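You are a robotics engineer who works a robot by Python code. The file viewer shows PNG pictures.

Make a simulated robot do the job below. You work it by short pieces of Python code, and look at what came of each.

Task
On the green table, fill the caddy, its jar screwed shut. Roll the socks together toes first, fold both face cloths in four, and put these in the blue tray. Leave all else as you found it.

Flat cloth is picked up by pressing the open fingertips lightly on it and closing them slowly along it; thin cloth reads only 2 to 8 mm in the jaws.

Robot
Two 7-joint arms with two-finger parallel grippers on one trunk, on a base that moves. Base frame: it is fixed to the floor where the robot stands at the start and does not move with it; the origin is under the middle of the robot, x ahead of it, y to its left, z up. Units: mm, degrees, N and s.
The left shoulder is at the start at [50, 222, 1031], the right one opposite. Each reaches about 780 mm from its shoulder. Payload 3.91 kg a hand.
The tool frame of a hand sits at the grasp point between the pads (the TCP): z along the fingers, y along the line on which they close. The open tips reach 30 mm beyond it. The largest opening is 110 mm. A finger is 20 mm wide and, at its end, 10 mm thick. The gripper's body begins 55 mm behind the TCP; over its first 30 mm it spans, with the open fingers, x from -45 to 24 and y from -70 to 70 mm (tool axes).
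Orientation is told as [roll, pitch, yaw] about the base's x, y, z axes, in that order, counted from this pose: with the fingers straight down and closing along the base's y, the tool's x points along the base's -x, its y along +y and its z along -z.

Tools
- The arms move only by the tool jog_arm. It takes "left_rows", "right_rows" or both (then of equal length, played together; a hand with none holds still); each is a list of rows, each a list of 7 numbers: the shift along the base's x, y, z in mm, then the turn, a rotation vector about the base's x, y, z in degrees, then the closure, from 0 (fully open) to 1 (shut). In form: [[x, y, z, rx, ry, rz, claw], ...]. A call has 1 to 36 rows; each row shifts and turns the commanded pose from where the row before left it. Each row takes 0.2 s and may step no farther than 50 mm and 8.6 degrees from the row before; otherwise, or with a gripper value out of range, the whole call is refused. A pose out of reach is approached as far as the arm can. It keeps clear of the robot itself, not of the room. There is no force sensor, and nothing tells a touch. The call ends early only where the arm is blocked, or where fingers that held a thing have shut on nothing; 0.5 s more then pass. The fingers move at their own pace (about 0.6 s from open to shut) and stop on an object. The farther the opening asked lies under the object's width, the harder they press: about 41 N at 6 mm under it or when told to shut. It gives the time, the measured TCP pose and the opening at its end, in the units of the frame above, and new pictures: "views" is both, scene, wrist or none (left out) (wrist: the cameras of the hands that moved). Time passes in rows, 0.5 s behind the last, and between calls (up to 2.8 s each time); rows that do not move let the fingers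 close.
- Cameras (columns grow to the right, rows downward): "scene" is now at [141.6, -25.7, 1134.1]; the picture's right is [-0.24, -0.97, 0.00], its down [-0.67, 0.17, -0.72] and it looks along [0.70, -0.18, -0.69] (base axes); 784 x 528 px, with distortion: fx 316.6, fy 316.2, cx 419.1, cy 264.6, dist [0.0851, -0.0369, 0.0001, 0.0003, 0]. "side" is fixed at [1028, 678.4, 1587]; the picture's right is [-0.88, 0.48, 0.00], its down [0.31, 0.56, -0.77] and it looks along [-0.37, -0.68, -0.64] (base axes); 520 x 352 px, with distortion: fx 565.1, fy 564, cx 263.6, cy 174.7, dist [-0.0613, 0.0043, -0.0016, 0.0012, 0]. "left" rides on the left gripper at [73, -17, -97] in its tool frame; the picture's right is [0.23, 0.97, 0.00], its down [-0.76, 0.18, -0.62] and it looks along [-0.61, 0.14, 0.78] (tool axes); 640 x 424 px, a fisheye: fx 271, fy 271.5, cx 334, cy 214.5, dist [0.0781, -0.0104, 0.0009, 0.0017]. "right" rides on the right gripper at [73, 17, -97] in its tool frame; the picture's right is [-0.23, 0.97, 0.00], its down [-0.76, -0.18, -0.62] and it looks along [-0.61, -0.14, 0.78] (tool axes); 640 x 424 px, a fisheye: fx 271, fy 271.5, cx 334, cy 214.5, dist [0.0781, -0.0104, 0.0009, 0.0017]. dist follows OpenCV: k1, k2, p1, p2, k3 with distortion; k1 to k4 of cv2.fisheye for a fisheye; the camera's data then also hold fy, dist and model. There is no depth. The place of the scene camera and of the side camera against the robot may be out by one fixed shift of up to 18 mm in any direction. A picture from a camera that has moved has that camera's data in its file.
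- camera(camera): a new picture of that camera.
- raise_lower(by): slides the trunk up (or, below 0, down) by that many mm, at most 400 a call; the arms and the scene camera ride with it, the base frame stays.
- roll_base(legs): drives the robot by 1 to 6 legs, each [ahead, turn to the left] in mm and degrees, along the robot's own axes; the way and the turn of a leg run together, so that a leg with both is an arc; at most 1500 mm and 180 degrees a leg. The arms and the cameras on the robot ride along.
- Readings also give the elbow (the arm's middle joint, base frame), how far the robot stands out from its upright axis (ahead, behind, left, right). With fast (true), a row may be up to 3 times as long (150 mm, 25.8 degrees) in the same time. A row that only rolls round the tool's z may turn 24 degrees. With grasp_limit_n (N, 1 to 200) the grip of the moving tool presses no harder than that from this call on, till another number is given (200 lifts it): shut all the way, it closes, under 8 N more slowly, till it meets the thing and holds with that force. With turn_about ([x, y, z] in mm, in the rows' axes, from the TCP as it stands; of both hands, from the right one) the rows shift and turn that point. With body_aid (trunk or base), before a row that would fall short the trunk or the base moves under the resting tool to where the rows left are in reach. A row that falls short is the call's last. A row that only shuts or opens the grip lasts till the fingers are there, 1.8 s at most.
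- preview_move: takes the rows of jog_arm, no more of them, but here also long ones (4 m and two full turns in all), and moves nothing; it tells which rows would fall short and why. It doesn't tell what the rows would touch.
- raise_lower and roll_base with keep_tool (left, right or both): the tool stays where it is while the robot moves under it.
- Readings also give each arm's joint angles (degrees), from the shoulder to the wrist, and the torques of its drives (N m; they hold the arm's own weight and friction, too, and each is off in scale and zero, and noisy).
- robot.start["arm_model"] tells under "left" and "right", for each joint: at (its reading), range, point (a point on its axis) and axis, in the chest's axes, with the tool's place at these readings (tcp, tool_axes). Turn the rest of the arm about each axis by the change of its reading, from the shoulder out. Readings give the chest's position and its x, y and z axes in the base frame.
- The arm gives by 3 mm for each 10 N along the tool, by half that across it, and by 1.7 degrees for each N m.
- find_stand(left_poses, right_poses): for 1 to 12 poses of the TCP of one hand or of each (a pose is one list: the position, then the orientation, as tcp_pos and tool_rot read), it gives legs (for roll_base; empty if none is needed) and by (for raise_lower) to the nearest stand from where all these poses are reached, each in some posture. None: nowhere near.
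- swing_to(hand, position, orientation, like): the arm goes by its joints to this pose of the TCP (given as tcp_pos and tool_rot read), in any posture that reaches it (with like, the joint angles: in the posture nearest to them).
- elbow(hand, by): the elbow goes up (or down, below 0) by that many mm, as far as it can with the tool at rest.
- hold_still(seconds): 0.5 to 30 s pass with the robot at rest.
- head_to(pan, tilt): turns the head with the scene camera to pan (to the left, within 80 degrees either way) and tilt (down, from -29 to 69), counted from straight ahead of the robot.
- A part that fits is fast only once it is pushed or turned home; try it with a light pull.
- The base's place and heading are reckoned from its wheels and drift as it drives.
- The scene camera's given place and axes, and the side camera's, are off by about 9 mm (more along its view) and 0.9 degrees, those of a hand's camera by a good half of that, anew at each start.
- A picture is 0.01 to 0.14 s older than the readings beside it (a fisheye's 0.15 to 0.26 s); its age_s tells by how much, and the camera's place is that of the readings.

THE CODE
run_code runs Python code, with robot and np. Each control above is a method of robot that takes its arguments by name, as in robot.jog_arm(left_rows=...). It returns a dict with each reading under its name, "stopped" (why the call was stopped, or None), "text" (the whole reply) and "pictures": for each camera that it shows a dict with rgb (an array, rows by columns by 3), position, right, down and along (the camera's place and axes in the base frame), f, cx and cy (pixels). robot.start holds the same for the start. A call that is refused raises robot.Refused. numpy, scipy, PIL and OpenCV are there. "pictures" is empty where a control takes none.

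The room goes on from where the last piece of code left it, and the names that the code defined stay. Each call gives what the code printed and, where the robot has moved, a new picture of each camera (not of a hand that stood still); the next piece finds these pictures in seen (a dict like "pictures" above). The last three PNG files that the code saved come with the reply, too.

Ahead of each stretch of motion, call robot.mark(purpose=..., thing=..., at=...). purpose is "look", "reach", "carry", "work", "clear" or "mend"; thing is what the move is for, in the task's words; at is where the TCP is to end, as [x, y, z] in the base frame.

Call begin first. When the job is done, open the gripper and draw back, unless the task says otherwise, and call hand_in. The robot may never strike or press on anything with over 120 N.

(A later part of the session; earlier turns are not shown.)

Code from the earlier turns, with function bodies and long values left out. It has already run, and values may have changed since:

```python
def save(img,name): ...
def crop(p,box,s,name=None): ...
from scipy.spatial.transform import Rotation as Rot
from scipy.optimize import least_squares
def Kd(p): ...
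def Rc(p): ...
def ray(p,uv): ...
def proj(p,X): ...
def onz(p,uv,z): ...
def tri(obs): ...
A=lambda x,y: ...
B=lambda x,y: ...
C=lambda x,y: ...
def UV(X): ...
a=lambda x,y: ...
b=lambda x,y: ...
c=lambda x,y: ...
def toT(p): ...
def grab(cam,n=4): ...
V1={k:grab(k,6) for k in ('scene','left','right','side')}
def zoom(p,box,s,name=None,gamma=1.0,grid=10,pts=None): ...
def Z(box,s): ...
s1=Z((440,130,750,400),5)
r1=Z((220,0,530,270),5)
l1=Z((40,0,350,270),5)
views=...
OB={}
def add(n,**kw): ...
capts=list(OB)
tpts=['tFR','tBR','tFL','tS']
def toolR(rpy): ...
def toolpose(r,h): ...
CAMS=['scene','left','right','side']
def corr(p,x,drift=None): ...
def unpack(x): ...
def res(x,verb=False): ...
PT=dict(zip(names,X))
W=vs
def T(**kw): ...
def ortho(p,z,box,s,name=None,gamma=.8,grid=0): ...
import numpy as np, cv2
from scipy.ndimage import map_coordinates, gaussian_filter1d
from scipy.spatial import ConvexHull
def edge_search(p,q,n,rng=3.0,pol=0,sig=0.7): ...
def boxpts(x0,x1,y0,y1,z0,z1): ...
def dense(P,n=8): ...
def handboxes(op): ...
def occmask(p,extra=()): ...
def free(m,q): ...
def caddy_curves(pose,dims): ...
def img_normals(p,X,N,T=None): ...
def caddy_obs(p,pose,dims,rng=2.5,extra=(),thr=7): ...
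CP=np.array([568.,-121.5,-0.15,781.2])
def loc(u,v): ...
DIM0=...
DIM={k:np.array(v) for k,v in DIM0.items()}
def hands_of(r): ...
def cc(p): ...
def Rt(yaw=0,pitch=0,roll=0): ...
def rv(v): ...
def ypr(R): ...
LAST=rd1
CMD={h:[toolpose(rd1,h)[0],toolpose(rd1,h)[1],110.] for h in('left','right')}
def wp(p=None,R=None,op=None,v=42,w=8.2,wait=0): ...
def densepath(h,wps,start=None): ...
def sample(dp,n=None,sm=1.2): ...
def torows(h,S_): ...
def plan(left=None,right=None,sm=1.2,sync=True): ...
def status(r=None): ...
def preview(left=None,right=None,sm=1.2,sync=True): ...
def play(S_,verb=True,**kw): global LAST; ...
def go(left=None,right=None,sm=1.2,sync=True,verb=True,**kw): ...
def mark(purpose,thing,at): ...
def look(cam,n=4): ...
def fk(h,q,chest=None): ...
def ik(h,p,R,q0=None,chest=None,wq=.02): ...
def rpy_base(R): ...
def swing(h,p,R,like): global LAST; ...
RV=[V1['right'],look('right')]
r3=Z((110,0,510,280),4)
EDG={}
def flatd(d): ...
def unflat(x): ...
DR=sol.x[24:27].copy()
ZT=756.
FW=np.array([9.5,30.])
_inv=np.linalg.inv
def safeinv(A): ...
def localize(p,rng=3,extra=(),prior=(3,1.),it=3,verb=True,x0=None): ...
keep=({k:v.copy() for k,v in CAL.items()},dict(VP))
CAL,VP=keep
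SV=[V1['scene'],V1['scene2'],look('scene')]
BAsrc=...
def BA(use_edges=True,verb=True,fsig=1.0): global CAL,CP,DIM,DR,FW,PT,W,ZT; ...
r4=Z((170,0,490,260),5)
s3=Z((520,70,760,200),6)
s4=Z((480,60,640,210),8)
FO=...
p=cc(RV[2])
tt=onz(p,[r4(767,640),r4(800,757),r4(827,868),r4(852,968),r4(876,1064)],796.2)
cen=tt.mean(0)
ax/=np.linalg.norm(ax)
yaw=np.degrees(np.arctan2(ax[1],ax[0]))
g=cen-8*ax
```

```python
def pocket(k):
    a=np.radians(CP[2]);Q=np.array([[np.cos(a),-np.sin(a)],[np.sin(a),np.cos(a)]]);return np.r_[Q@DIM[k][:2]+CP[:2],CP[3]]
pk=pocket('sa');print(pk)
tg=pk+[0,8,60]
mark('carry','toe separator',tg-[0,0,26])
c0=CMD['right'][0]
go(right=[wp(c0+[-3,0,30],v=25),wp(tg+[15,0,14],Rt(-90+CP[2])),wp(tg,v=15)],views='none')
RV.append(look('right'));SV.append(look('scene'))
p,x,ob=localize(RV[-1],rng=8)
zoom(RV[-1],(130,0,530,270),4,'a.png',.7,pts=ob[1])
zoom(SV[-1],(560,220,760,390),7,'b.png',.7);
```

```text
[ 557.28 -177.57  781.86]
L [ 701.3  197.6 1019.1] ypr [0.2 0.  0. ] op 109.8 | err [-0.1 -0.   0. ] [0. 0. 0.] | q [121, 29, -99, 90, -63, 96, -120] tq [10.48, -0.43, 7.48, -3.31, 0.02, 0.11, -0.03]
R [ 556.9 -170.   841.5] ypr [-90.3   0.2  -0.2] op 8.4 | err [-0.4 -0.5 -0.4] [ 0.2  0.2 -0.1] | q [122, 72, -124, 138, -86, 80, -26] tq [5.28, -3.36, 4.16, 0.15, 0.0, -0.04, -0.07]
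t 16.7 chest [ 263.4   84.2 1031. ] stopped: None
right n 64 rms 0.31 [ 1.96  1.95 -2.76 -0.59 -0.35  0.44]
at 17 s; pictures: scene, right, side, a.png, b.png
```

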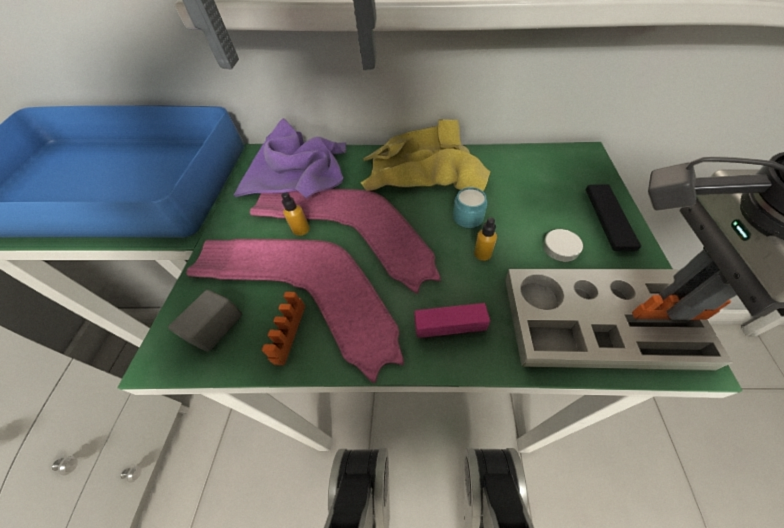

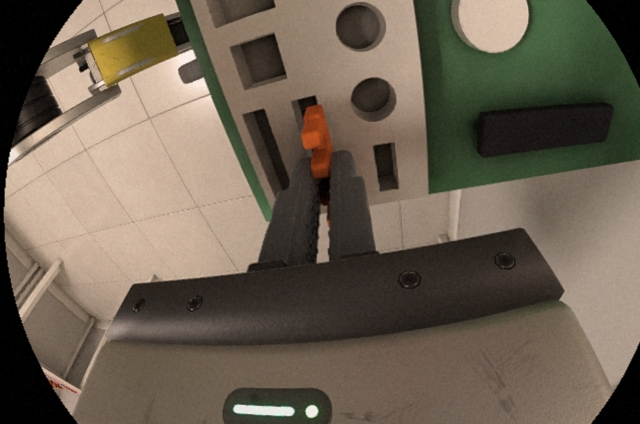

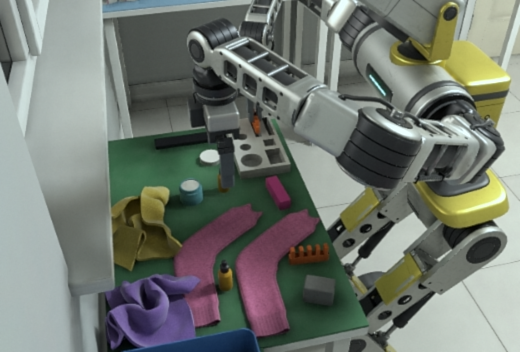

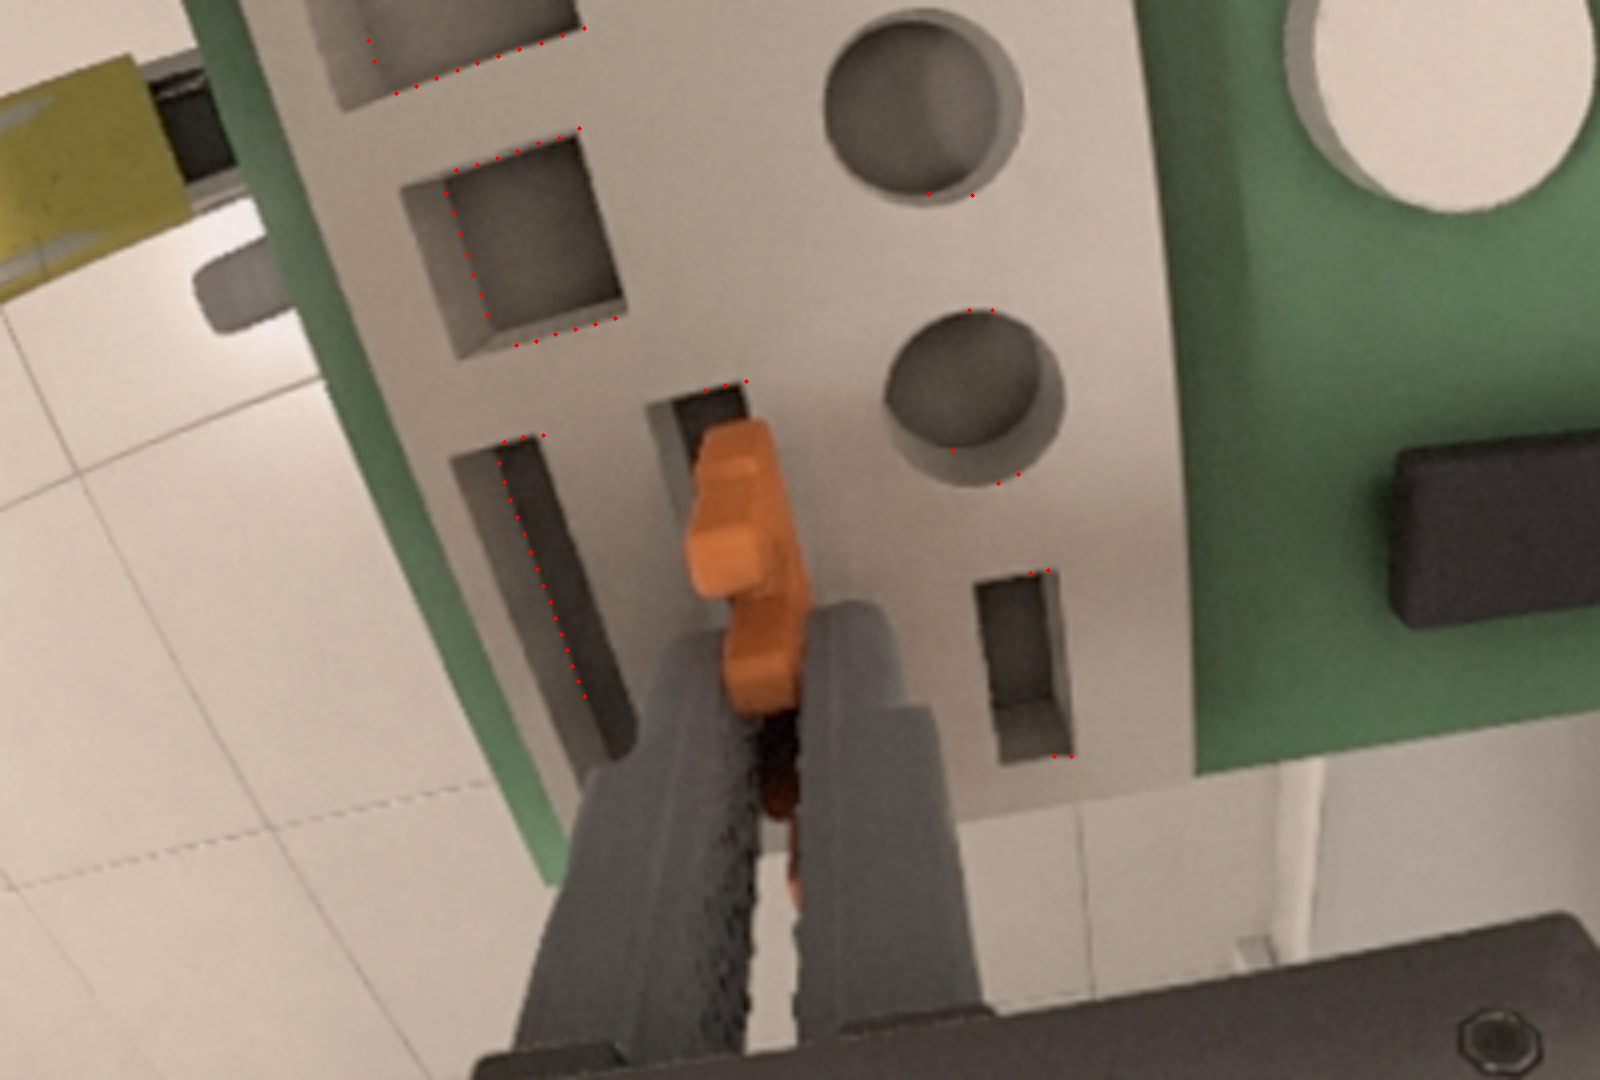

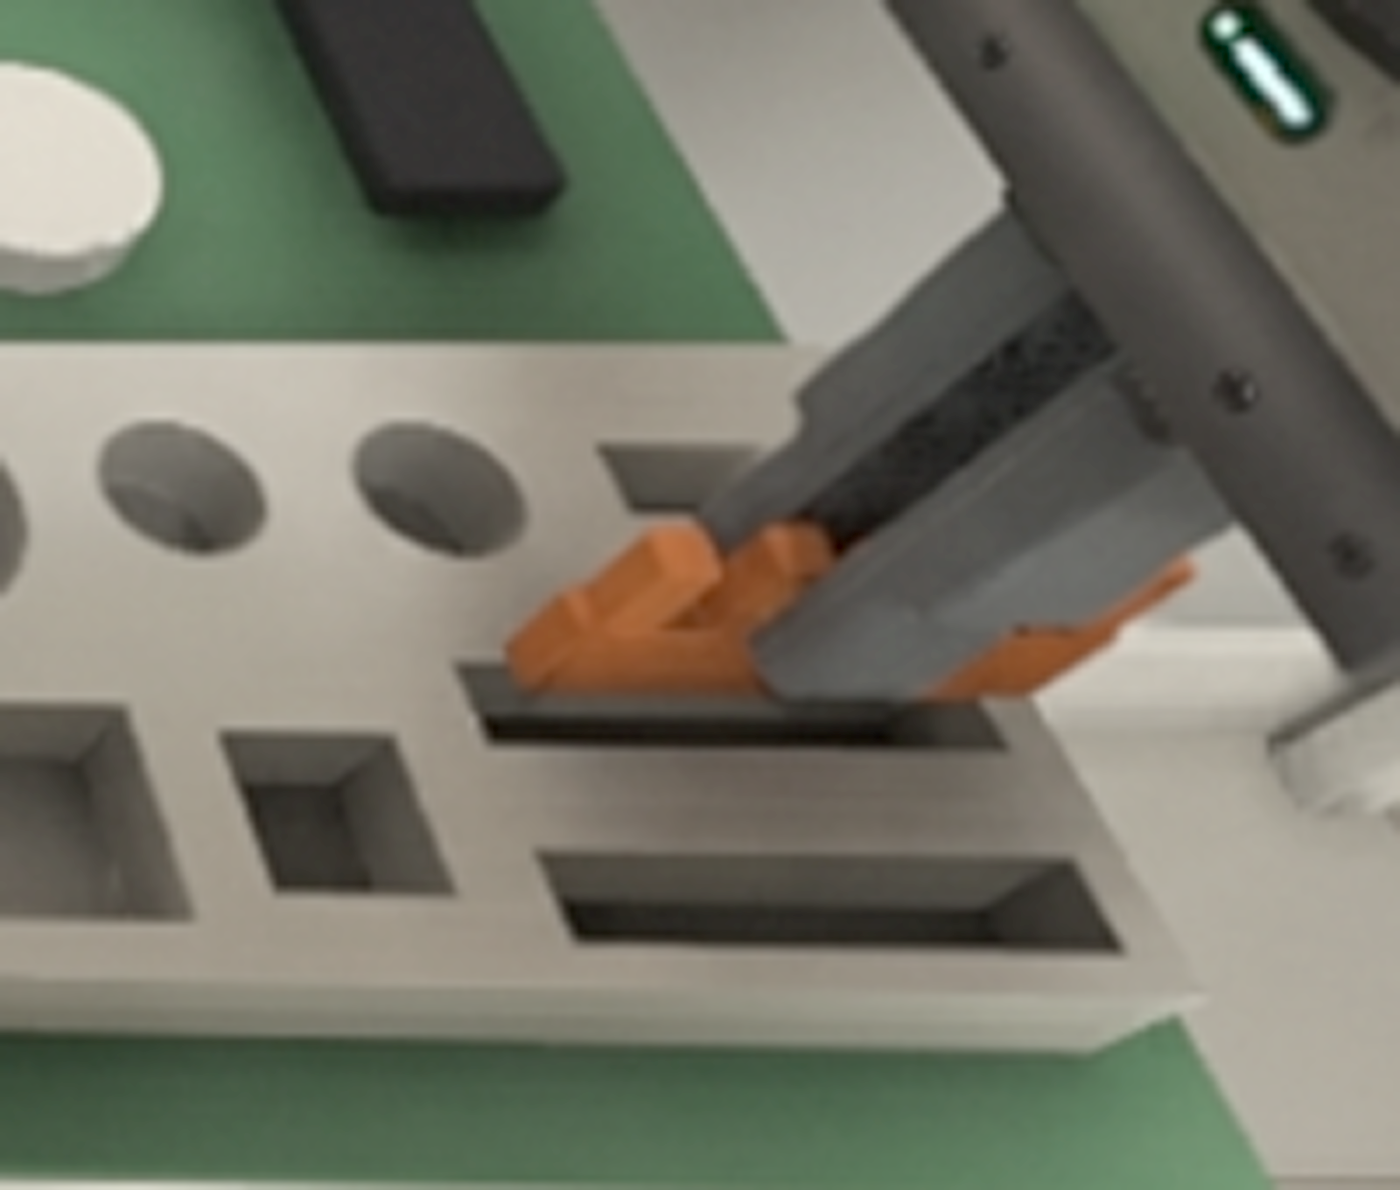

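```python
from scipy.ndimage import gaussian_filter
def coarse(p,extra=(),R_=7):
    g=gaussian_filter(p['rgb'].astype(np.float32).mean(2),1.2);gy,gx=np.gradient(g)
    X,N,tag=caddy_curves(CP,DIM);q,n=img_normals(p,X,N);H,Wd=g.shape
    ok=free(occmask(p,extra),q)&(q[:,0]>8)&(q[:,0]<Wd-8)&(q[:,1]>8)&(q[:,1]<H-8)&((X-p['position'])@p['along']>20);X=X[ok];n=n[ok];best=(-1,None)
    for dz in(-3,-1.5,0,1.5,3):
      for du in np.arange(-R_,R_+.1,.7):
        for dv in np.arange(-R_,R_+.1,.7):
            q=proj(p,X+[du,dv,dz]);c_=[q[:,1],q[:,0]]
            s=np.sqrt(np.clip(map_coordinates(gx,c_,order=1)*n[:,0]+map_coordinates(gy,c_,order=1)*n[:,1],0,10)).sum()
            if s>best[0]: best=(s,np.array([du,dv,dz]))
    return best[1]
def loc2(p,extra=(),prior=(3,.7),verb=True):
    d=coarse(cc(p),extra);x0=np.r_[-Rc(p).T@d,0,0,0]
    return localize(p,rng=2.5,extra=extra,prior=prior,x0=x0,it=4,verb=verb)
t,R,_=RV[-1]['hands']['right']
ex=[t+dense(boxpts(-47,31,-7,7,12,56),3)@R.T]
p,x,ob=loc2(RV[-1],extra=ex)
zoom(RV[-1],(130,0,530,270),4,'a.png',.7,pts=ob[1])
views['R4']=RV[-1];EDG['R4']=ob
r5=Z((130,0,530,270),4)
BA()
```

```text
right n 234 rms 0.21 [ 7.77  2.57 -3.81 -0.06  0.07  0.09]
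S0 pts 0.37  [ 0.05  0.04 -0.16 -0.04 -0.01  0.03]
D0 pts 0.34  [ 0.    0.   -0.   -0.02  0.02  0.  ]
R0 pts 0.28  [ 0.16  0.3   0.37 -0.26 -0.07 -0.07]
L0 pts 0.30  [-0.01  0.04  0.04 -0.03 -0.01  0.01]
S1 pts 0.27 edges n=427 -0.03+-0.13 [-0.06 -0.04  0.16  0.04 -0.   -0.01]
R1 pts 0.35 edges n=523 0.14+-0.18 [-0.52 -0.52  0.17 -0.42  0.06 -0.06]
L1 pts 0.35  [ 0.04  0.18 -0.1  -0.07  0.07 -0.09]
R2 pts 0.42 edges n=168 -0.11+-0.16 [ 0.29 -0.35  0.18  0.45  0.43 -0.01]
R3 pts 0.72  [-0.44  0.05 -0.18 -0.03 -0.44 -0.07]
R4 edges n=234 -0.07+-0.20 [ 5.46  1.69 -2.82 -0.03  0.17  0.14]
[ 0.4 -0.9][0.5 0.2][-2.7 -0.6][-1.8 -0.1][ 0.3 -1.1][0.3 0.1][-0.1  1.1][-0.7 -0.8][0.5 0.1][ 0.8 -0. ][-1.5  0.9][-0.1 -0.6][ 0.3 -1.1][ 0.9 -1.1][-1.1 -0.4][-0.6 -2.3][ 0.7 -1.1]
{'scene': [-7.24, 3.38, -0.57, 0.1, -0.27, 0.44], 'left': [1.97, 4.17, 10.26, -0.48, 0.29, -0.21], 'right': [3.37, 3.13, 3.45, 0.36, 0.38, -0.4], 'side': [2.36, 4.15, -4.91, -0.47, 0.48, 0.07]} 
sd [1.26 1.02 0.96 0.14 0.16 0.16 0.53 0.7  0.78 0.2  0.16 0.16 0.65 0.59 0.94 0.18 0.2  0.16 5.23 3.73 4.25 0.22 0.28 0.26 1.1  1.56 0.15 1.43 0.64 0.82 0.16
 1.17] 
ZT 756.7767868290382 CP [ 568.51 -121.12   -0.4   781.89] FW [ 9.36 29.96] [-2.71 -0.84 -0.05]
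at 17 s; pictures: a.png
```

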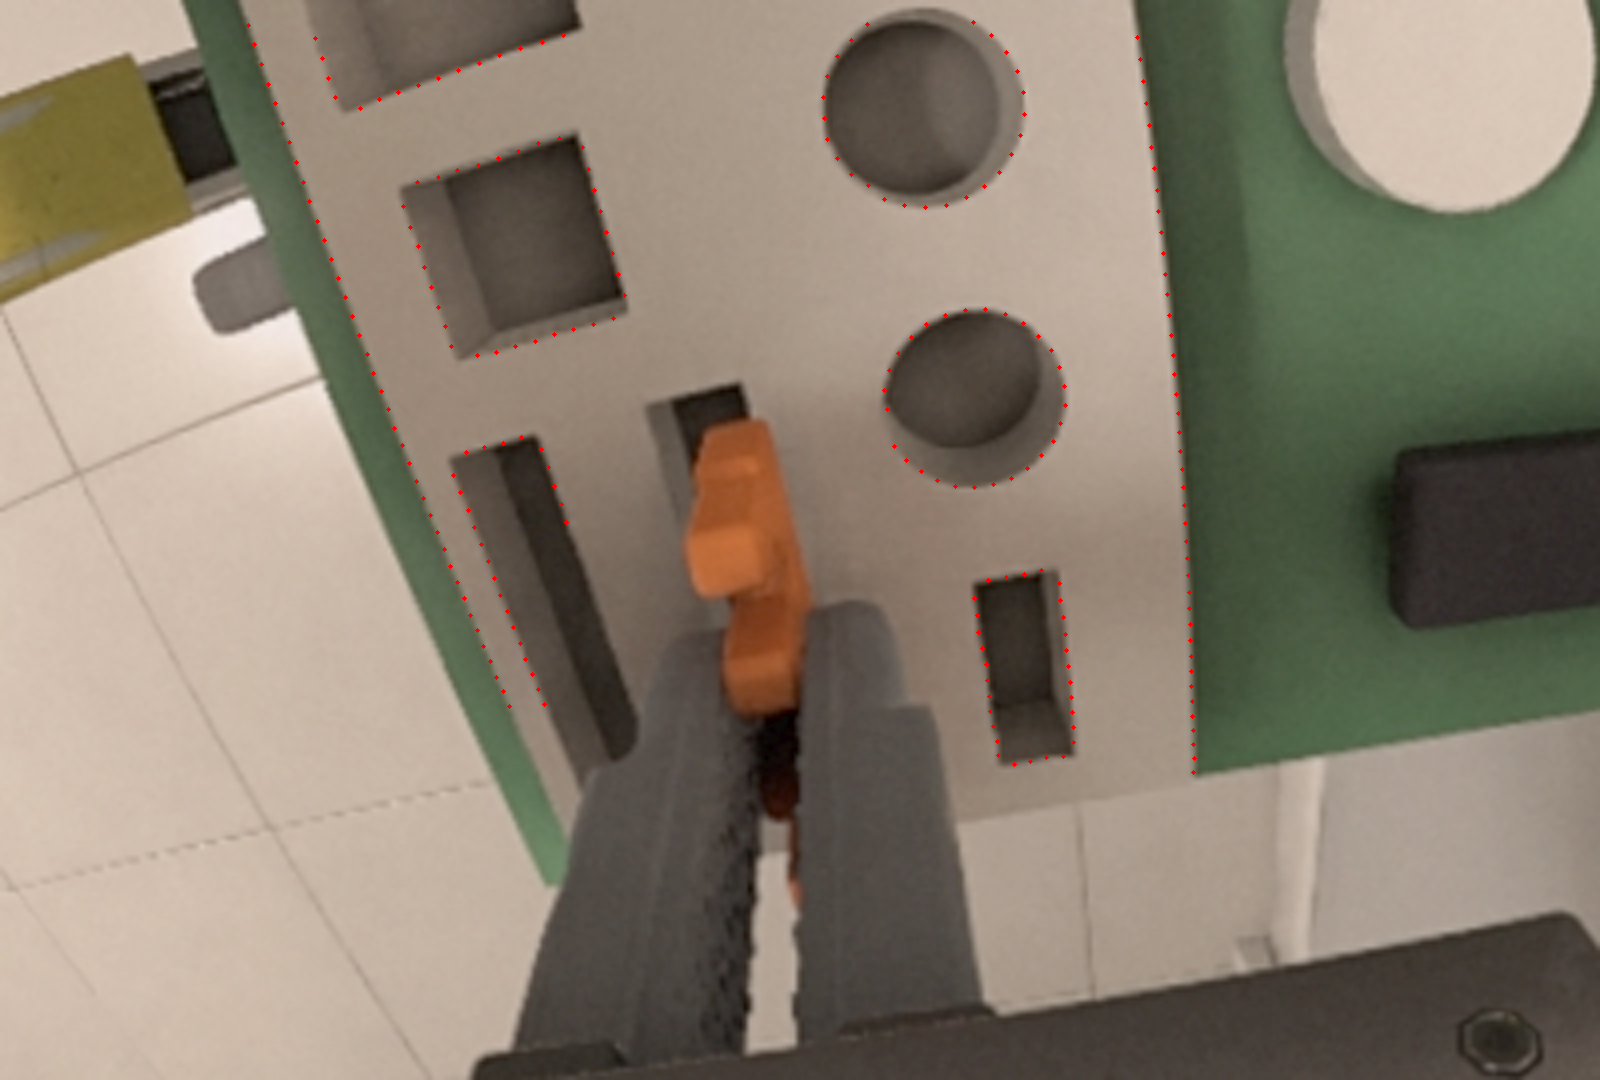

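```python
for s in SV: localize(s,prior=(5,.05),extra=ex if s is SV[-1] else ())
for s in SV: print(s['position'],s['along'].round(4).tolist())
s5=Z((560,220,760,390),7)
t,R,op=SV[-1]['hands']['right']
for y in(-1,1):
  for x in(-1,1): print(x,y,proj(W['S1'],t+R@[x*9.5,y*(op/2+10),30]))
print(s5(752,650),s5(778,698),s5(880,702))
for v in('R1','R2','R3','R4'):
    p=views[v];t,R,_=p['hands'][p['cam']];print(v,R.T@(p['position']-t),(R.T@Rc(p)).round(4).tolist())
print(LAST['text'])
print(fk('right',LAST['right_joint angles'])[0])
```

```text
scene n 427 rms 0.1 [-0.14 -0.43  0.15 -0.    0.01  0.01]
scene n 427 rms 0.11 [-0.14 -0.44  0.25  0.    0.02  0.02]
scene n 427 rms 0.09 [-0.07 -0.51  0.35 -0.01  0.02  0.02]
scene n 322 rms 0.11 [-0.33 -0.58  0.59 -0.03  0.06  0.  ]
[ 394.64   84.53 1116.  ] [0.5871, 0.0015, -0.8095]
[ 394.55   84.5  1115.9 ] [0.5871, 0.0016, -0.8095]
[ 394.64   84.53 1116.1 ] [0.587, 0.0016, -0.8095]
[ 394.55   84.5  1116.3 ] [0.5871, 0.0016, -0.8095]
-1 -1 [[691.14 319.31]]
1 -1 [[671.33 319.09]]
-1 1 [[677.4  294.95]]
1 1 [[658.56 294.82]]
(667.0, 312.42857142857144) (670.7142857142857, 319.2857142857143) (685.2857142857143, 319.8571428571429)
R1 [ 72.32  17.62 -97.63] [[-0.2273, -0.7624, -0.6059], [0.9738, -0.1765, -0.1431], [0.0022, -0.6226, 0.7826]]
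R2 [ 72.56  17.52 -97.64] [[-0.2261, -0.7624, -0.6064], [0.9741, -0.1761, -0.1418], [0.0014, -0.6227, 0.7824]]
R3 [ 72.6   17.66 -97.66] [[-0.2269, -0.7625, -0.6059], [0.9739, -0.1765, -0.1428], [0.0019, -0.6225, 0.7826]]
R4 [ 73.39  17.59 -97.71] [[-0.2272, -0.7612, -0.6075], [0.9738, -0.1768, -0.1428], [0.0014, -0.624, 0.7814]]
time: 16.7
left_tcp_pos: [728.6, 6.8, 1019.1]
left_tool_rot: [0.0, 0.0, -15.0]
left_opening: 109.8
left_joint angles: [121.3, 29.4, -99.2, 90.4, -62.8, 96.4, -119.6]
left_joint torques: [10.48, -0.43, 7.48, -3.31, 0.02, 0.11, -0.03]
left_elbow: [639.0, 278.0, 1168.0]
right_tcp_pos: [492.8, -310.1, 841.5]
right_tool_rot: [-0.2, 0.2, -105.5]
right_opening: 8.4
right_joint angles: [121.8, 72.1, -124.4, 138.4, -86.3, 80.4, -26.4]
right_joint torques: [5.28, -3.36, 4.16, 0.15, 0.0, -0.04, -0.07]
right_elbow: [289.0, -509.0, 1078.0]
right joints allow a turn about the tool's z of: [200.0, -140.0]
trunk travel left (down, up): [-273.0, 210.0]
robot x, y, heading: [275.9, 13.3, -15.2]
stands out: [480.0, 290.0, 420.0, 570.0]
chest position: [276.3, 12.2, 1031.0]
chest axes: [[0.9658, -0.2593, 0.0001], [0.2593, 0.9658, 0.0], [-0.0001, 0.0, 1.0]]
head pan, tilt: [0.0, 54.1]
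[ 556.78 -169.9   841.46]
at 17 s; pictures: none, as the robot has not moved
```

```python
def boxedges(B,n=12):
    out=[]
    for i in range(8):
        for j in range(i):
            if bin(i^j).count('1')==1: out.append(B[i]+(B[j]-B[i])*np.linspace(0,1,n)[:,None])
    return out
def draw(p,cam,box,s,curves,name=None,gamma=.7,col=(0,255,255)):
    im=zoom(p,box,s,gamma=gamma)
    for c_ in curves:
        q=(proj(cam,c_)-box[:2]+.5)*s-.5
        cv2.polylines(im,[np.clip(q*16,-1e6,1e6).round().astype(np.int32)],False,col,1,cv2.LINE_AA,4)
    if name: save(im,name)
    return im
sepb=boxpts(-8-37.5,-8+37.5,-5.5,5.5,34,54)
cur=[]
for b_ in handboxes(op)[:2]+[sepb]: cur+=boxedges(t+b_@R.T)
draw(SV[-1],W['S1'],(560,220,760,390),7,cur,'a.png')
draw(RV[-1],cc(RV[-1]),(230,40,430,260),6,cur,'b.png');
```

```text
at 17 s; pictures: a.png, b.png
```

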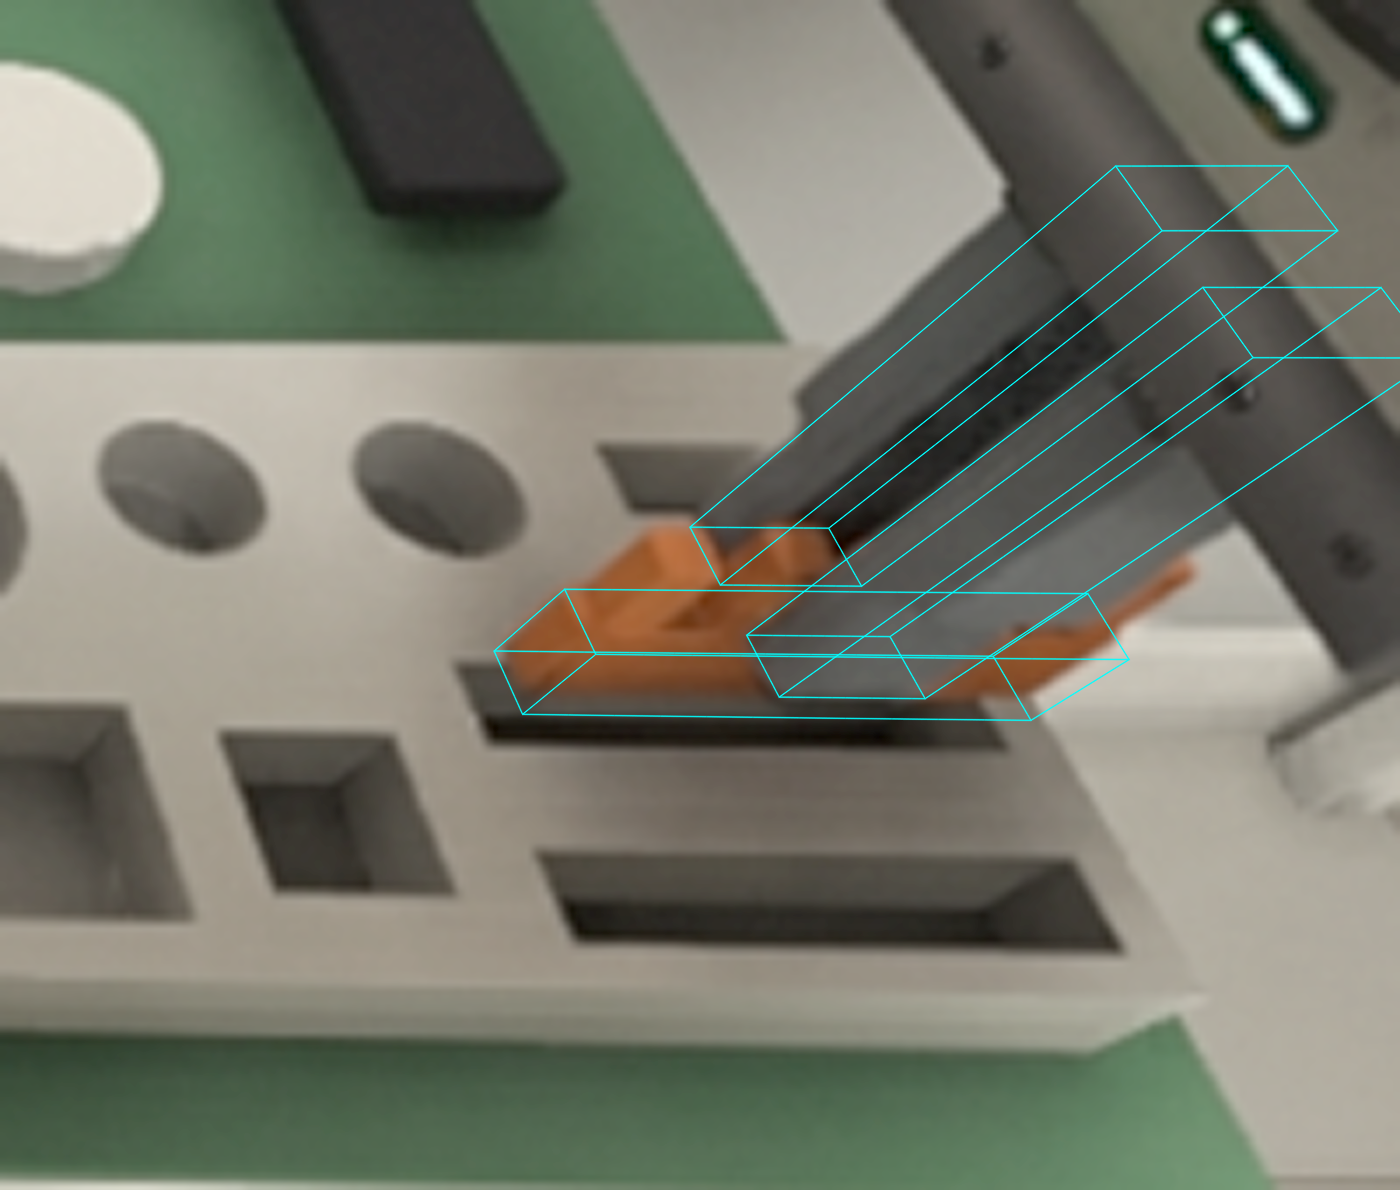

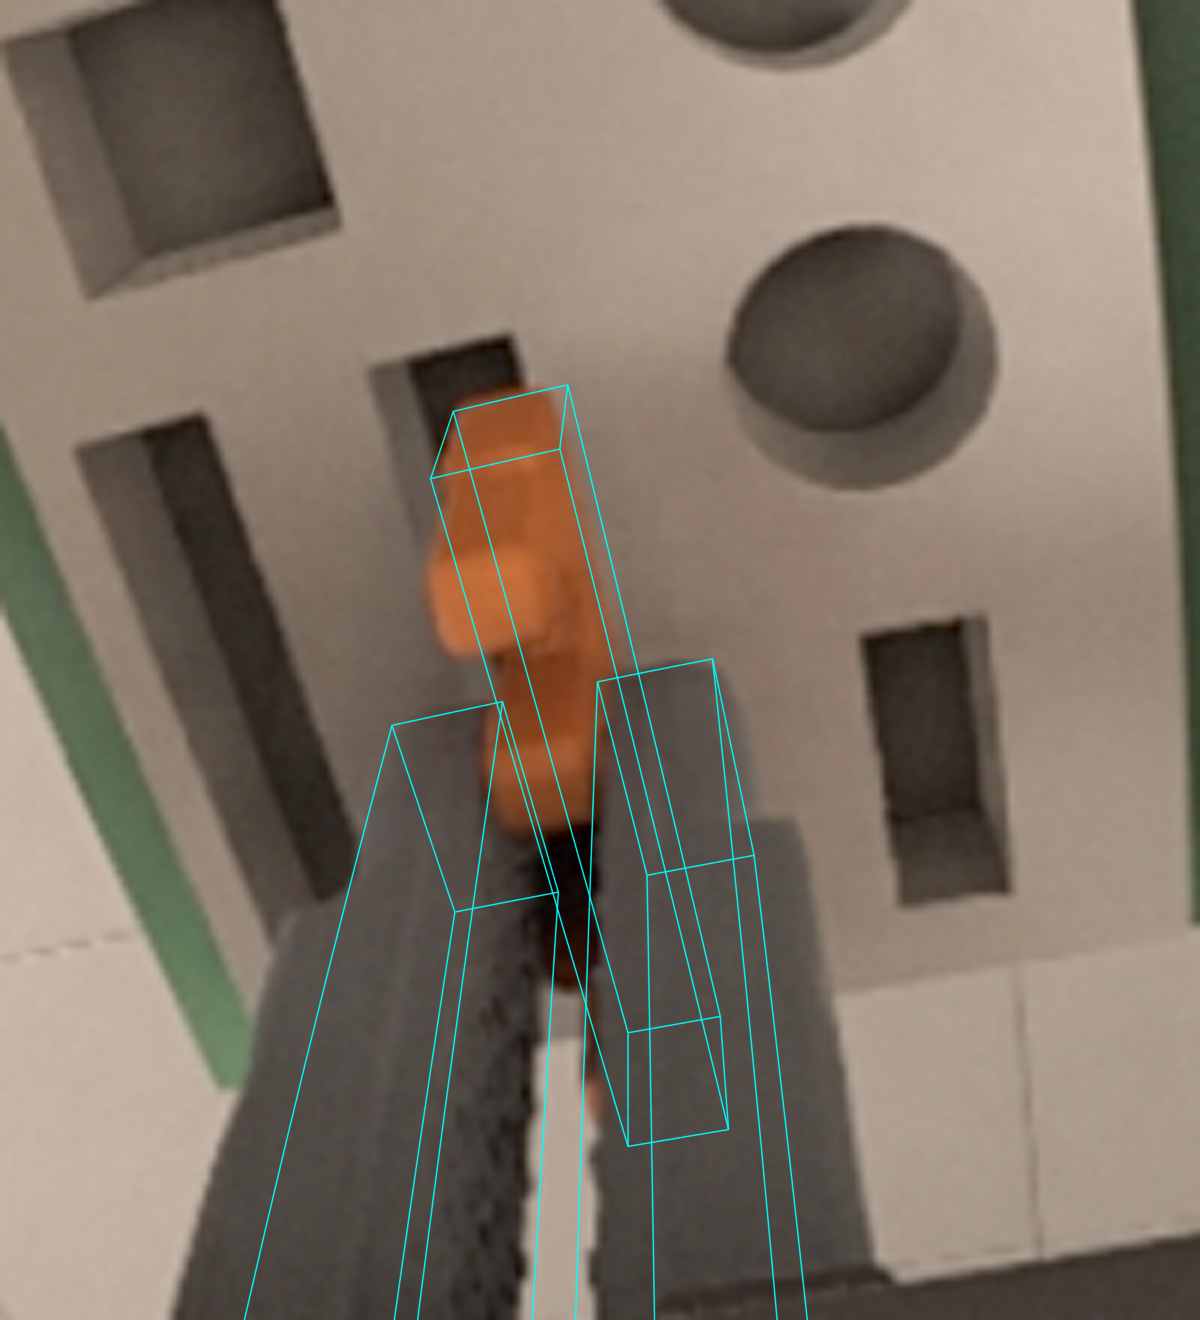

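```python
BAsrc=BAsrc.replace("out.append(e.ravel()/(.5 if v not in('R3',) else 1.))","out.append(rob(e.ravel()/(.6 if v not in('R3',) else 1.2)))").replace("out.append(d/.6)","out.append(rob(d/.3)/2)").replace("out.append(e/fsig)","out.append(rob(e/fsig))").replace("loss='soft_l1',","")
BAsrc=BAsrc.replace("(np.array([.4]*3+[.15]*3)*(2.5 if v in('R0','R1') else 1))","(np.array(VSIG)*(.3 if v[0] in 'SD' else 1))")
def rob(r): return np.sign(r)*np.sqrt(2*(np.sqrt(1+r*r)-1)+1e-18)
VSIG=[.7]*3+[.3]*3
exec(BAsrc);BA()
for v,nm in(('R2','a.png'),('R3','b.png'),('L1','c.png')):
    p=views[v];t,R,op=p['hands'][p['cam']];cur=[]
    for b_ in handboxes(op)[:2]: cur+=boxedges(t+b_@R.T)
    draw(p,cc(p),(120,110,560,310) if v!='L1' else (100,110,540,310),3.6,cur,nm,gamma=.6)
```

```text
S0 pts 0.38  [ 0.03  0.01 -0.05 -0.02  0.03  0.02]
D0 pts 0.35  [ 0.    0.   -0.   -0.01  0.01  0.  ]
R0 pts 0.29  [ 0.14  0.15  0.28 -0.17 -0.04 -0.03]
L0 pts 0.30  [ 0.16  0.21  0.08 -0.17  0.08  0.01]
S1 pts 0.27 edges n=427 -0.03+-0.13 [-0.04 -0.01  0.05  0.02 -0.03 -0.01]
R1 pts 0.36 edges n=523 0.14+-0.18 [-0.27 -0.51  0.37 -0.24  0.08 -0.06]
L1 pts 0.36  [ 0.34  0.33 -0.38 -0.15  0.22 -0.09]
R2 pts 0.41 edges n=168 -0.10+-0.16 [ 0.18 -0.99  0.52  0.52  0.43 -0.03]
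R3 pts 0.62  [-0.77 -0.15 -0.29  0.07 -0.47 -0.19]
R4 edges n=234 -0.07+-0.20 [ 1.97  1.58 -2.03  0.06  0.52  0.38]
[ 0.8 -0.8][1.  0.2][-4.9 -0.4][-3.8 -0. ][ 0.2 -0.8][0.3 0.5][-0.4  0.6][-1. -1.][0.1 0.2][ 0.4 -0. ][-3.   1.1][-0.3 -0.8][ 0.1 -1.3][ 1.4 -1.1][-1.2 -0.5][-0.7 -2.4][ 0.7 -1.1]
{'scene': [-9.59, 3.57, -1.73, 0.11, -0.09, 0.56], 'left': [2.63, 4.51, 9.98, -0.37, 0.06, -0.1], 'right': [4.29, 3.2, 1.61, 0.29, 0.21, -0.31], 'side': [1.71, 4.61, -6.9, -0.47, 0.58, 0.2]} 
sd [1.05 0.97 0.87 0.11 0.13 0.13 0.64 0.73 0.77 0.25 0.21 0.18 0.52 0.56 0.79 0.17 0.17 0.15 5.18 3.97 4.37 0.2  0.25 0.25 1.01 1.45 0.13 1.31 0.53 0.6  0.14
 1.02] 
ZT 757.140275957134 CP [ 567.19 -120.11   -0.56  782.33] FW [ 9.45 29.96] [-3.45  0.26 -0.04]
at 17 s; pictures: a.png, b.png, c.png
```

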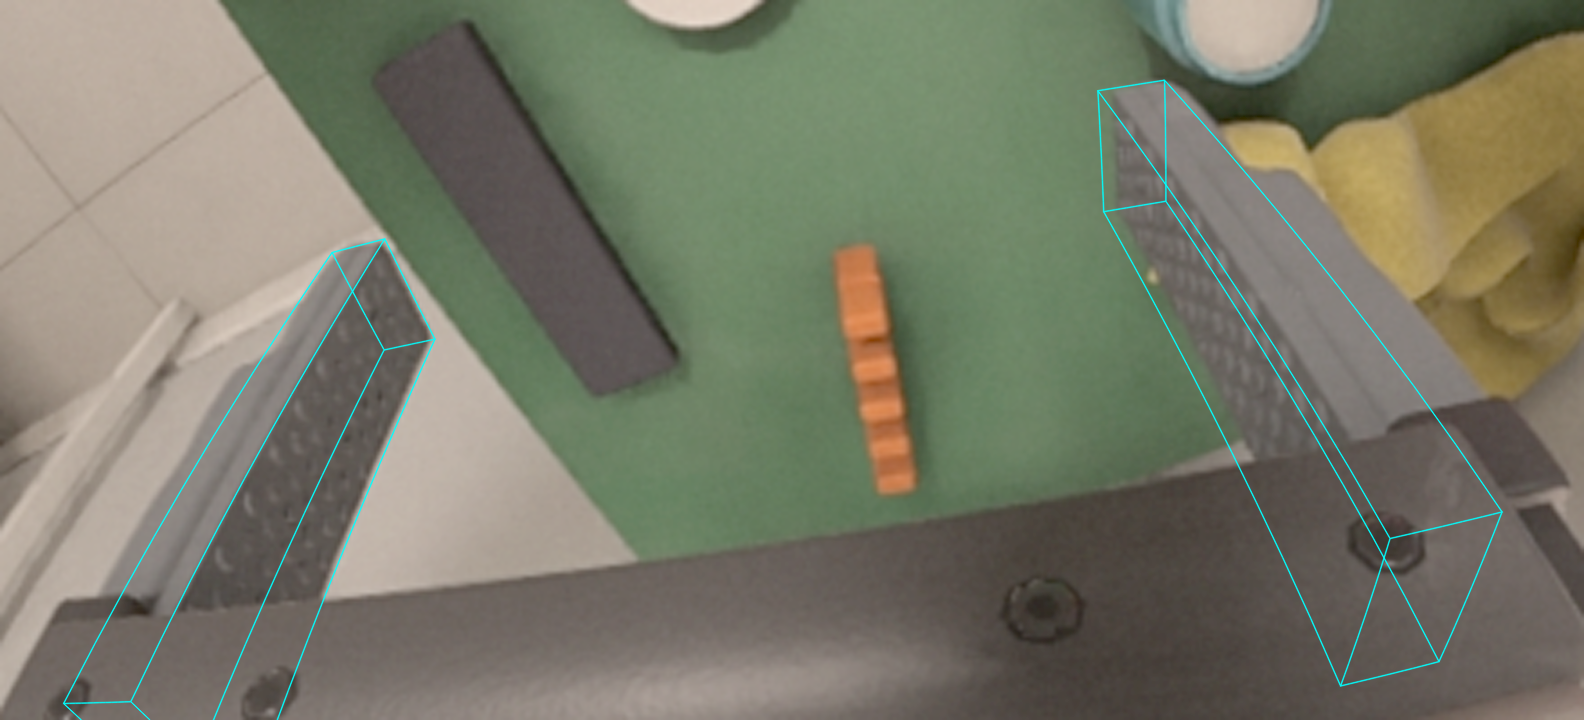

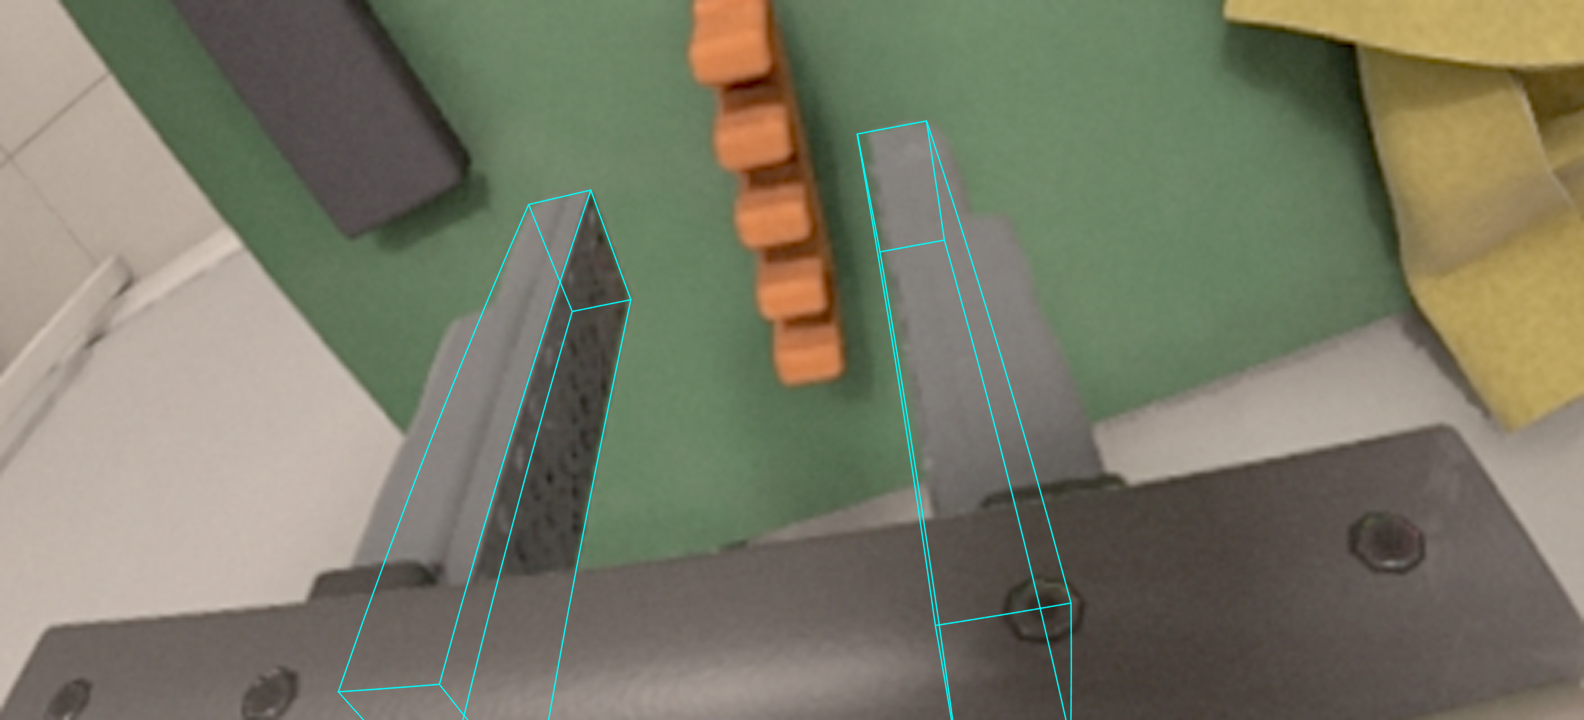

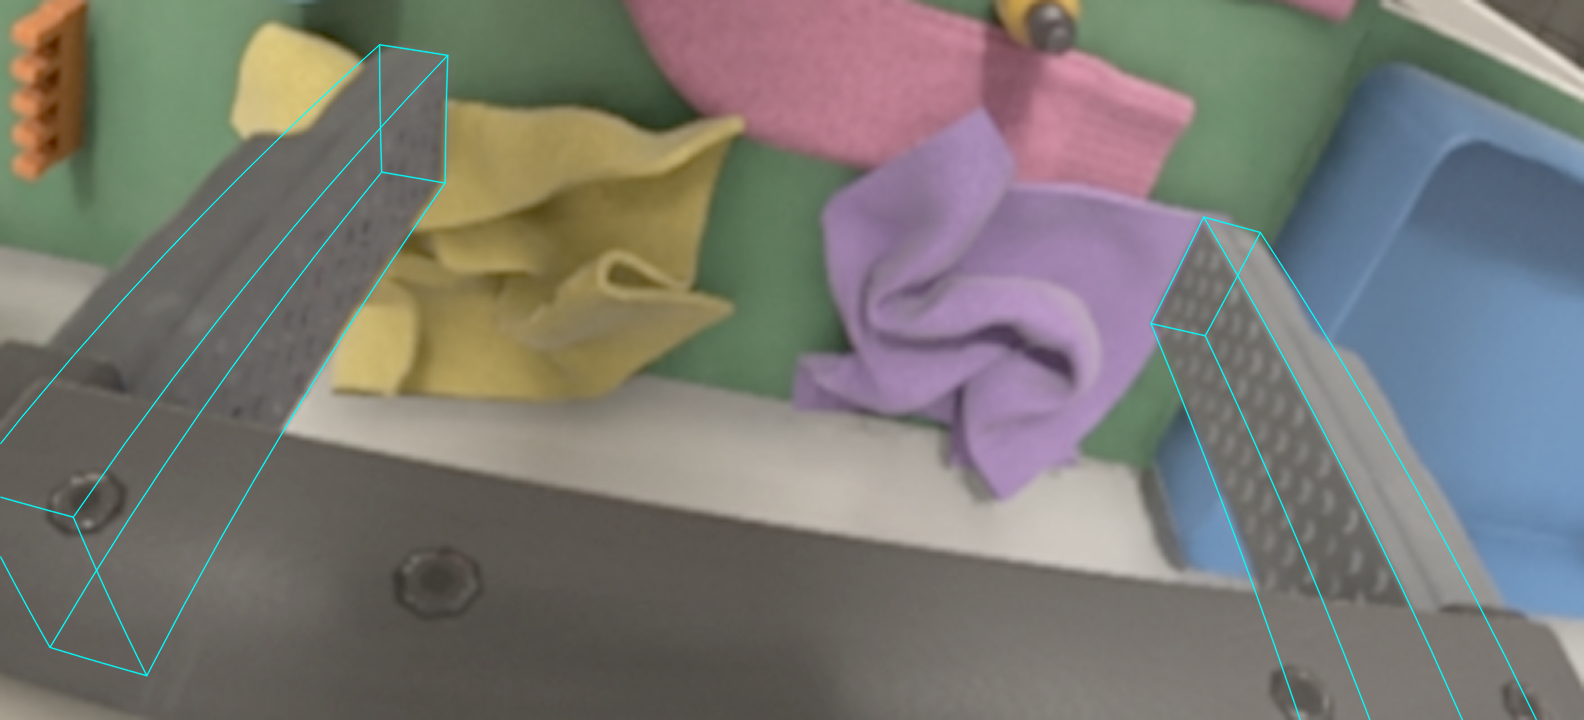

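```python
r6=Z((230,40,430,260),6)
pr,x,ob=loc2(RV[-1],extra=ex,prior=(20,5));ps,_,_=localize(SV[-1],extra=ex,prior=(1,.1))
print('slot',pocket('sa'),DIM['sa'])
for a_,b_ in(((463,400),(528,695)),((545,385),(505,650)),((443,478),(585,622)),((485,605),(688,555))):
    print(tri([(pr,r6(*a_)),(ps,s5(*b_))]))
t,R,op=RV[-1]['hands']['right'];p0=cc(RV[-1])
Q=Rc(pr)@Rc(p0).T;print('tcp true',Q@(t-p0['position'])+pr['position'],t,Rot.from_matrix(Q).as_rotvec(degrees=True))
# free intrinsics for this one view
idx,e,n=ob;XC=caddy_curves(CP,DIM)[0]
def f(x):
    q=corr(pr,x[:6]);q['f']=pr['f']*(1+x[6]/100);q['fy']=pr['fy']*(1+x[6]/100);q['cx']+=x[7];q['cy']+=x[8]
    return np.r_[((proj(q,XC[idx])-e)*n).sum(1)/.2,x[6:]/[2,5,5]]
s=least_squares(f,np.zeros(9),loss='soft_l1');print(s.x,s.fun.std(),f(np.zeros(9)).std(),np.sqrt(np.diag(_inv(s.jac.T@s.jac))))
```

```text
right n 249 rms 0.17 [ 2.41  1.88 -1.96  0.15  0.4   0.33]
scene n 336 rms 0.1 [-0.35 -0.62  0.46 -0.06  0.04  0.01]
slot [ 554.34 -175.46  782.33] [-12.31 -55.47   7.27  39.04]
(array([ 555.19, -142.25,  785.37]), [[-0.9, 2.3], [-1.6, -0.5]])
(array([ 563.37, -142.66,  784.72]), [[-0.8, 1.9], [-1.3, -0.4]])
(array([ 556.07, -141.74,  806.7 ]), [[0.2, -0.6], [0.4, 0.1]])
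(array([ 558.99, -148.49,  822.11]), [[-0.0, 0.2], [-0.1, -0.0]])
tcp true [ 560.07 -170.81  843.96] [ 556.86 -170.04  841.5 ] [ 0.03 -0.53 -0.01]
[-0.38 -0.28 -1.81  0.09 -0.49 -0.09  1.04 -3.04 -0.93] 0.9999855190178858 1.023648085565519 [0.39 0.66 1.12 0.39 0.34 0.06 0.6  2.1  2.78]
at 17 s; pictures: none, as the robot has not moved
```

```python
lib2=r'''
def sil_obs(p,Xv,keep=None,rng=2.5,step=2.0,extra=(),thr=6,occ=True):
    q=proj(p,Xv);hv=ConvexHull(q).vertices;I=[];J=[];Tt=[]
    for a,b in zip(hv,np.roll(hv,-1)):
        if keep is not None and not keep(a,b): continue
        Ln=np.linalg.norm(q[a]-q[b])
        if Ln>8: ts=np.arange(2.5,Ln-2.4,step)/Ln
        else: ts=[.5]
        for t in ts: I.append(a);J.append(b);Tt.append(t)
    I=np.array(I);J=np.array(J);Tt=np.array(Tt)[:,None]
    X=Xv[I]*(1-Tt)+Xv[J]*Tt;qq=proj(p,X);tg=proj(p,X+.01*(Xv[J]-Xv[I]))-qq;tg/=np.linalg.norm(tg,axis=1)[:,None]
    n=np.c_[tg[:,1],-tg[:,0]]
    e,s=edge_search(p,qq,n,rng);ok=s>thr
    if occ: ok&=free(occmask(p,extra),qq)
    return I[ok],J[ok],Tt[ok],e[ok],n[ok]
def sil_res(p,Xv,ob):
    I,J,Tt,e,n=ob;return ((proj(p,Xv[I]*(1-Tt)+Xv[J]*Tt)-e)*n).sum(1)
def fitsil(items,x0,sig,rngs=(4,2.5,1.8),verb=True,thr=6):
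    # items: list of (cam, fn(x)->vertices, keep, extra)
    x=np.array(x0,float);x0=x.copy()
    for rg in rngs:
        obs=[sil_obs(p,fn(x),kp,rg,extra=ex_,thr=thr) for p,fn,kp,ex_ in items]
        f=lambda x:np.concatenate([rob(sil_res(it[0],it[1](x),ob)/.4)/1.5 for it,ob in zip(items,obs)]+[(x-x0)/sig])
        s=least_squares(f,x);x=s.x
    if verb:
        print('fit',x.round(2),'\n sd',np.sqrt(np.diag(safeinv(s.jac.T@s.jac))).round(2),[(len(ob[0]),round(float(np.median(np.abs(sil_res(it[0],it[1](x),ob))))*1.48,2)) for it,ob in zip(items,obs)])
    return x,obs
def showfit(items,x,obs,name,size=520,gamma=.7,curves=None):
    ims=[]
    for it,ob in zip(items,obs):
        p=it[0];Xv=it[1](x);q=proj(p,Xv);c_=(q.min(0)+q.max(0))/2;h=int(max(np.ptp(q,axis=0))/2+14)
        H,Wd=p['rgb'].shape[:2];h=min(h,H//2-1);x0=int(np.clip(c_[0]-h,0,Wd-2*h));y0=int(np.clip(c_[1]-h,0,H-2*h));box=(x0,y0,x0+2*h,y0+2*h);s=size/(2*h)
        hv=ConvexHull(q).vertices;cur=[Xv[a]+(Xv[b]-Xv[a])*np.linspace(0,1,6)[:,None] for a,b in zip(hv,np.roll(hv,-1))]
        im=draw(p,p,box,s,cur+(curves or []),gamma=gamma)
        for e in ob[3]: cv2.circle(im,tuple(int(round(v)) for v in (e-box[:2]+.5)*s-.5),1,(255,0,255),-1)
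        ims.append(cv2.resize(im,(size,size)))
    while len(ims)>3 and len(ims)%3: ims.append(np.zeros_like(ims[0]))
    save(np.vstack([np.hstack(ims[i:i+3]) for i in range(0,len(ims),3)]),name)
def place(P,pos,yaw=0,rx=0,ry=0): return P@Rot.from_euler('xyz',[rx,ry,yaw],degrees=True).as_matrix().T+np.array(pos)
def cylpts(r,z0,z1,n=48):
    t=np.linspace(0,2*np.pi,n,endpoint=False);c_=np.c_[np.cos(t),np.sin(t)]*r
    return np.vstack([np.c_[c_,np.full(n,z0)],np.c_[c_,np.full(n,z1)]])
'''
exec(lib2)
def sepP(L_,T_,hb=20): return boxpts(-L_/2,L_/2,-T_/2,T_/2,0,hb)
low=lambda a,b: not(a%2 and b%2)
it=[(W[v],lambda x:place(sepP(x[3],x[4]),[x[0],x[1],ZT],x[2]),low,()) for v in('S1','L1','R3')]+\
   [(W[v],lambda x:place(sepP(x[3],x[4]),[x[5],x[6],ZT],x[7]),low,()) for v in('S1','D0','L0')]
x,obs=fitsil(it,[826,-114,-13,74,11,550,249,-5],np.array([5,5,5,5,3,5,5,5]));showfit(it,x,obs,'a.png');SEP=x
it=[(p_,lambda x:place(sepP(SEP[3],SEP[4]),x[:3],x[3],x[4],x[5]),low,()) for p_ in(pr,ps)]
x,obs=fitsil(it,[559,-179,785.5,-90.3,0,0],np.array([5,5,3,1,1,1]));showfit(it,x,obs,'b.png',700)
```

```text
fit [ 825.53 -114.98  -12.67   74.79   11.81  551.46  250.31   -5.64] 
 sd [0.28 0.17 0.23 0.52 0.32 0.3  0.19 0.36] [(17, 0.68), (17, 1.3), (51, 0.24), (38, 0.18), (13, 1.78), (23, 1.11)]
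fit [ 558.66 -179.67  782.61  -89.04    0.07   -0.73] 
 sd [0.14 0.2  0.45 0.3  0.94 0.82] [(26, 0.44), (28, 0.31)]
at 17 s; pictures: a.png, b.png
```

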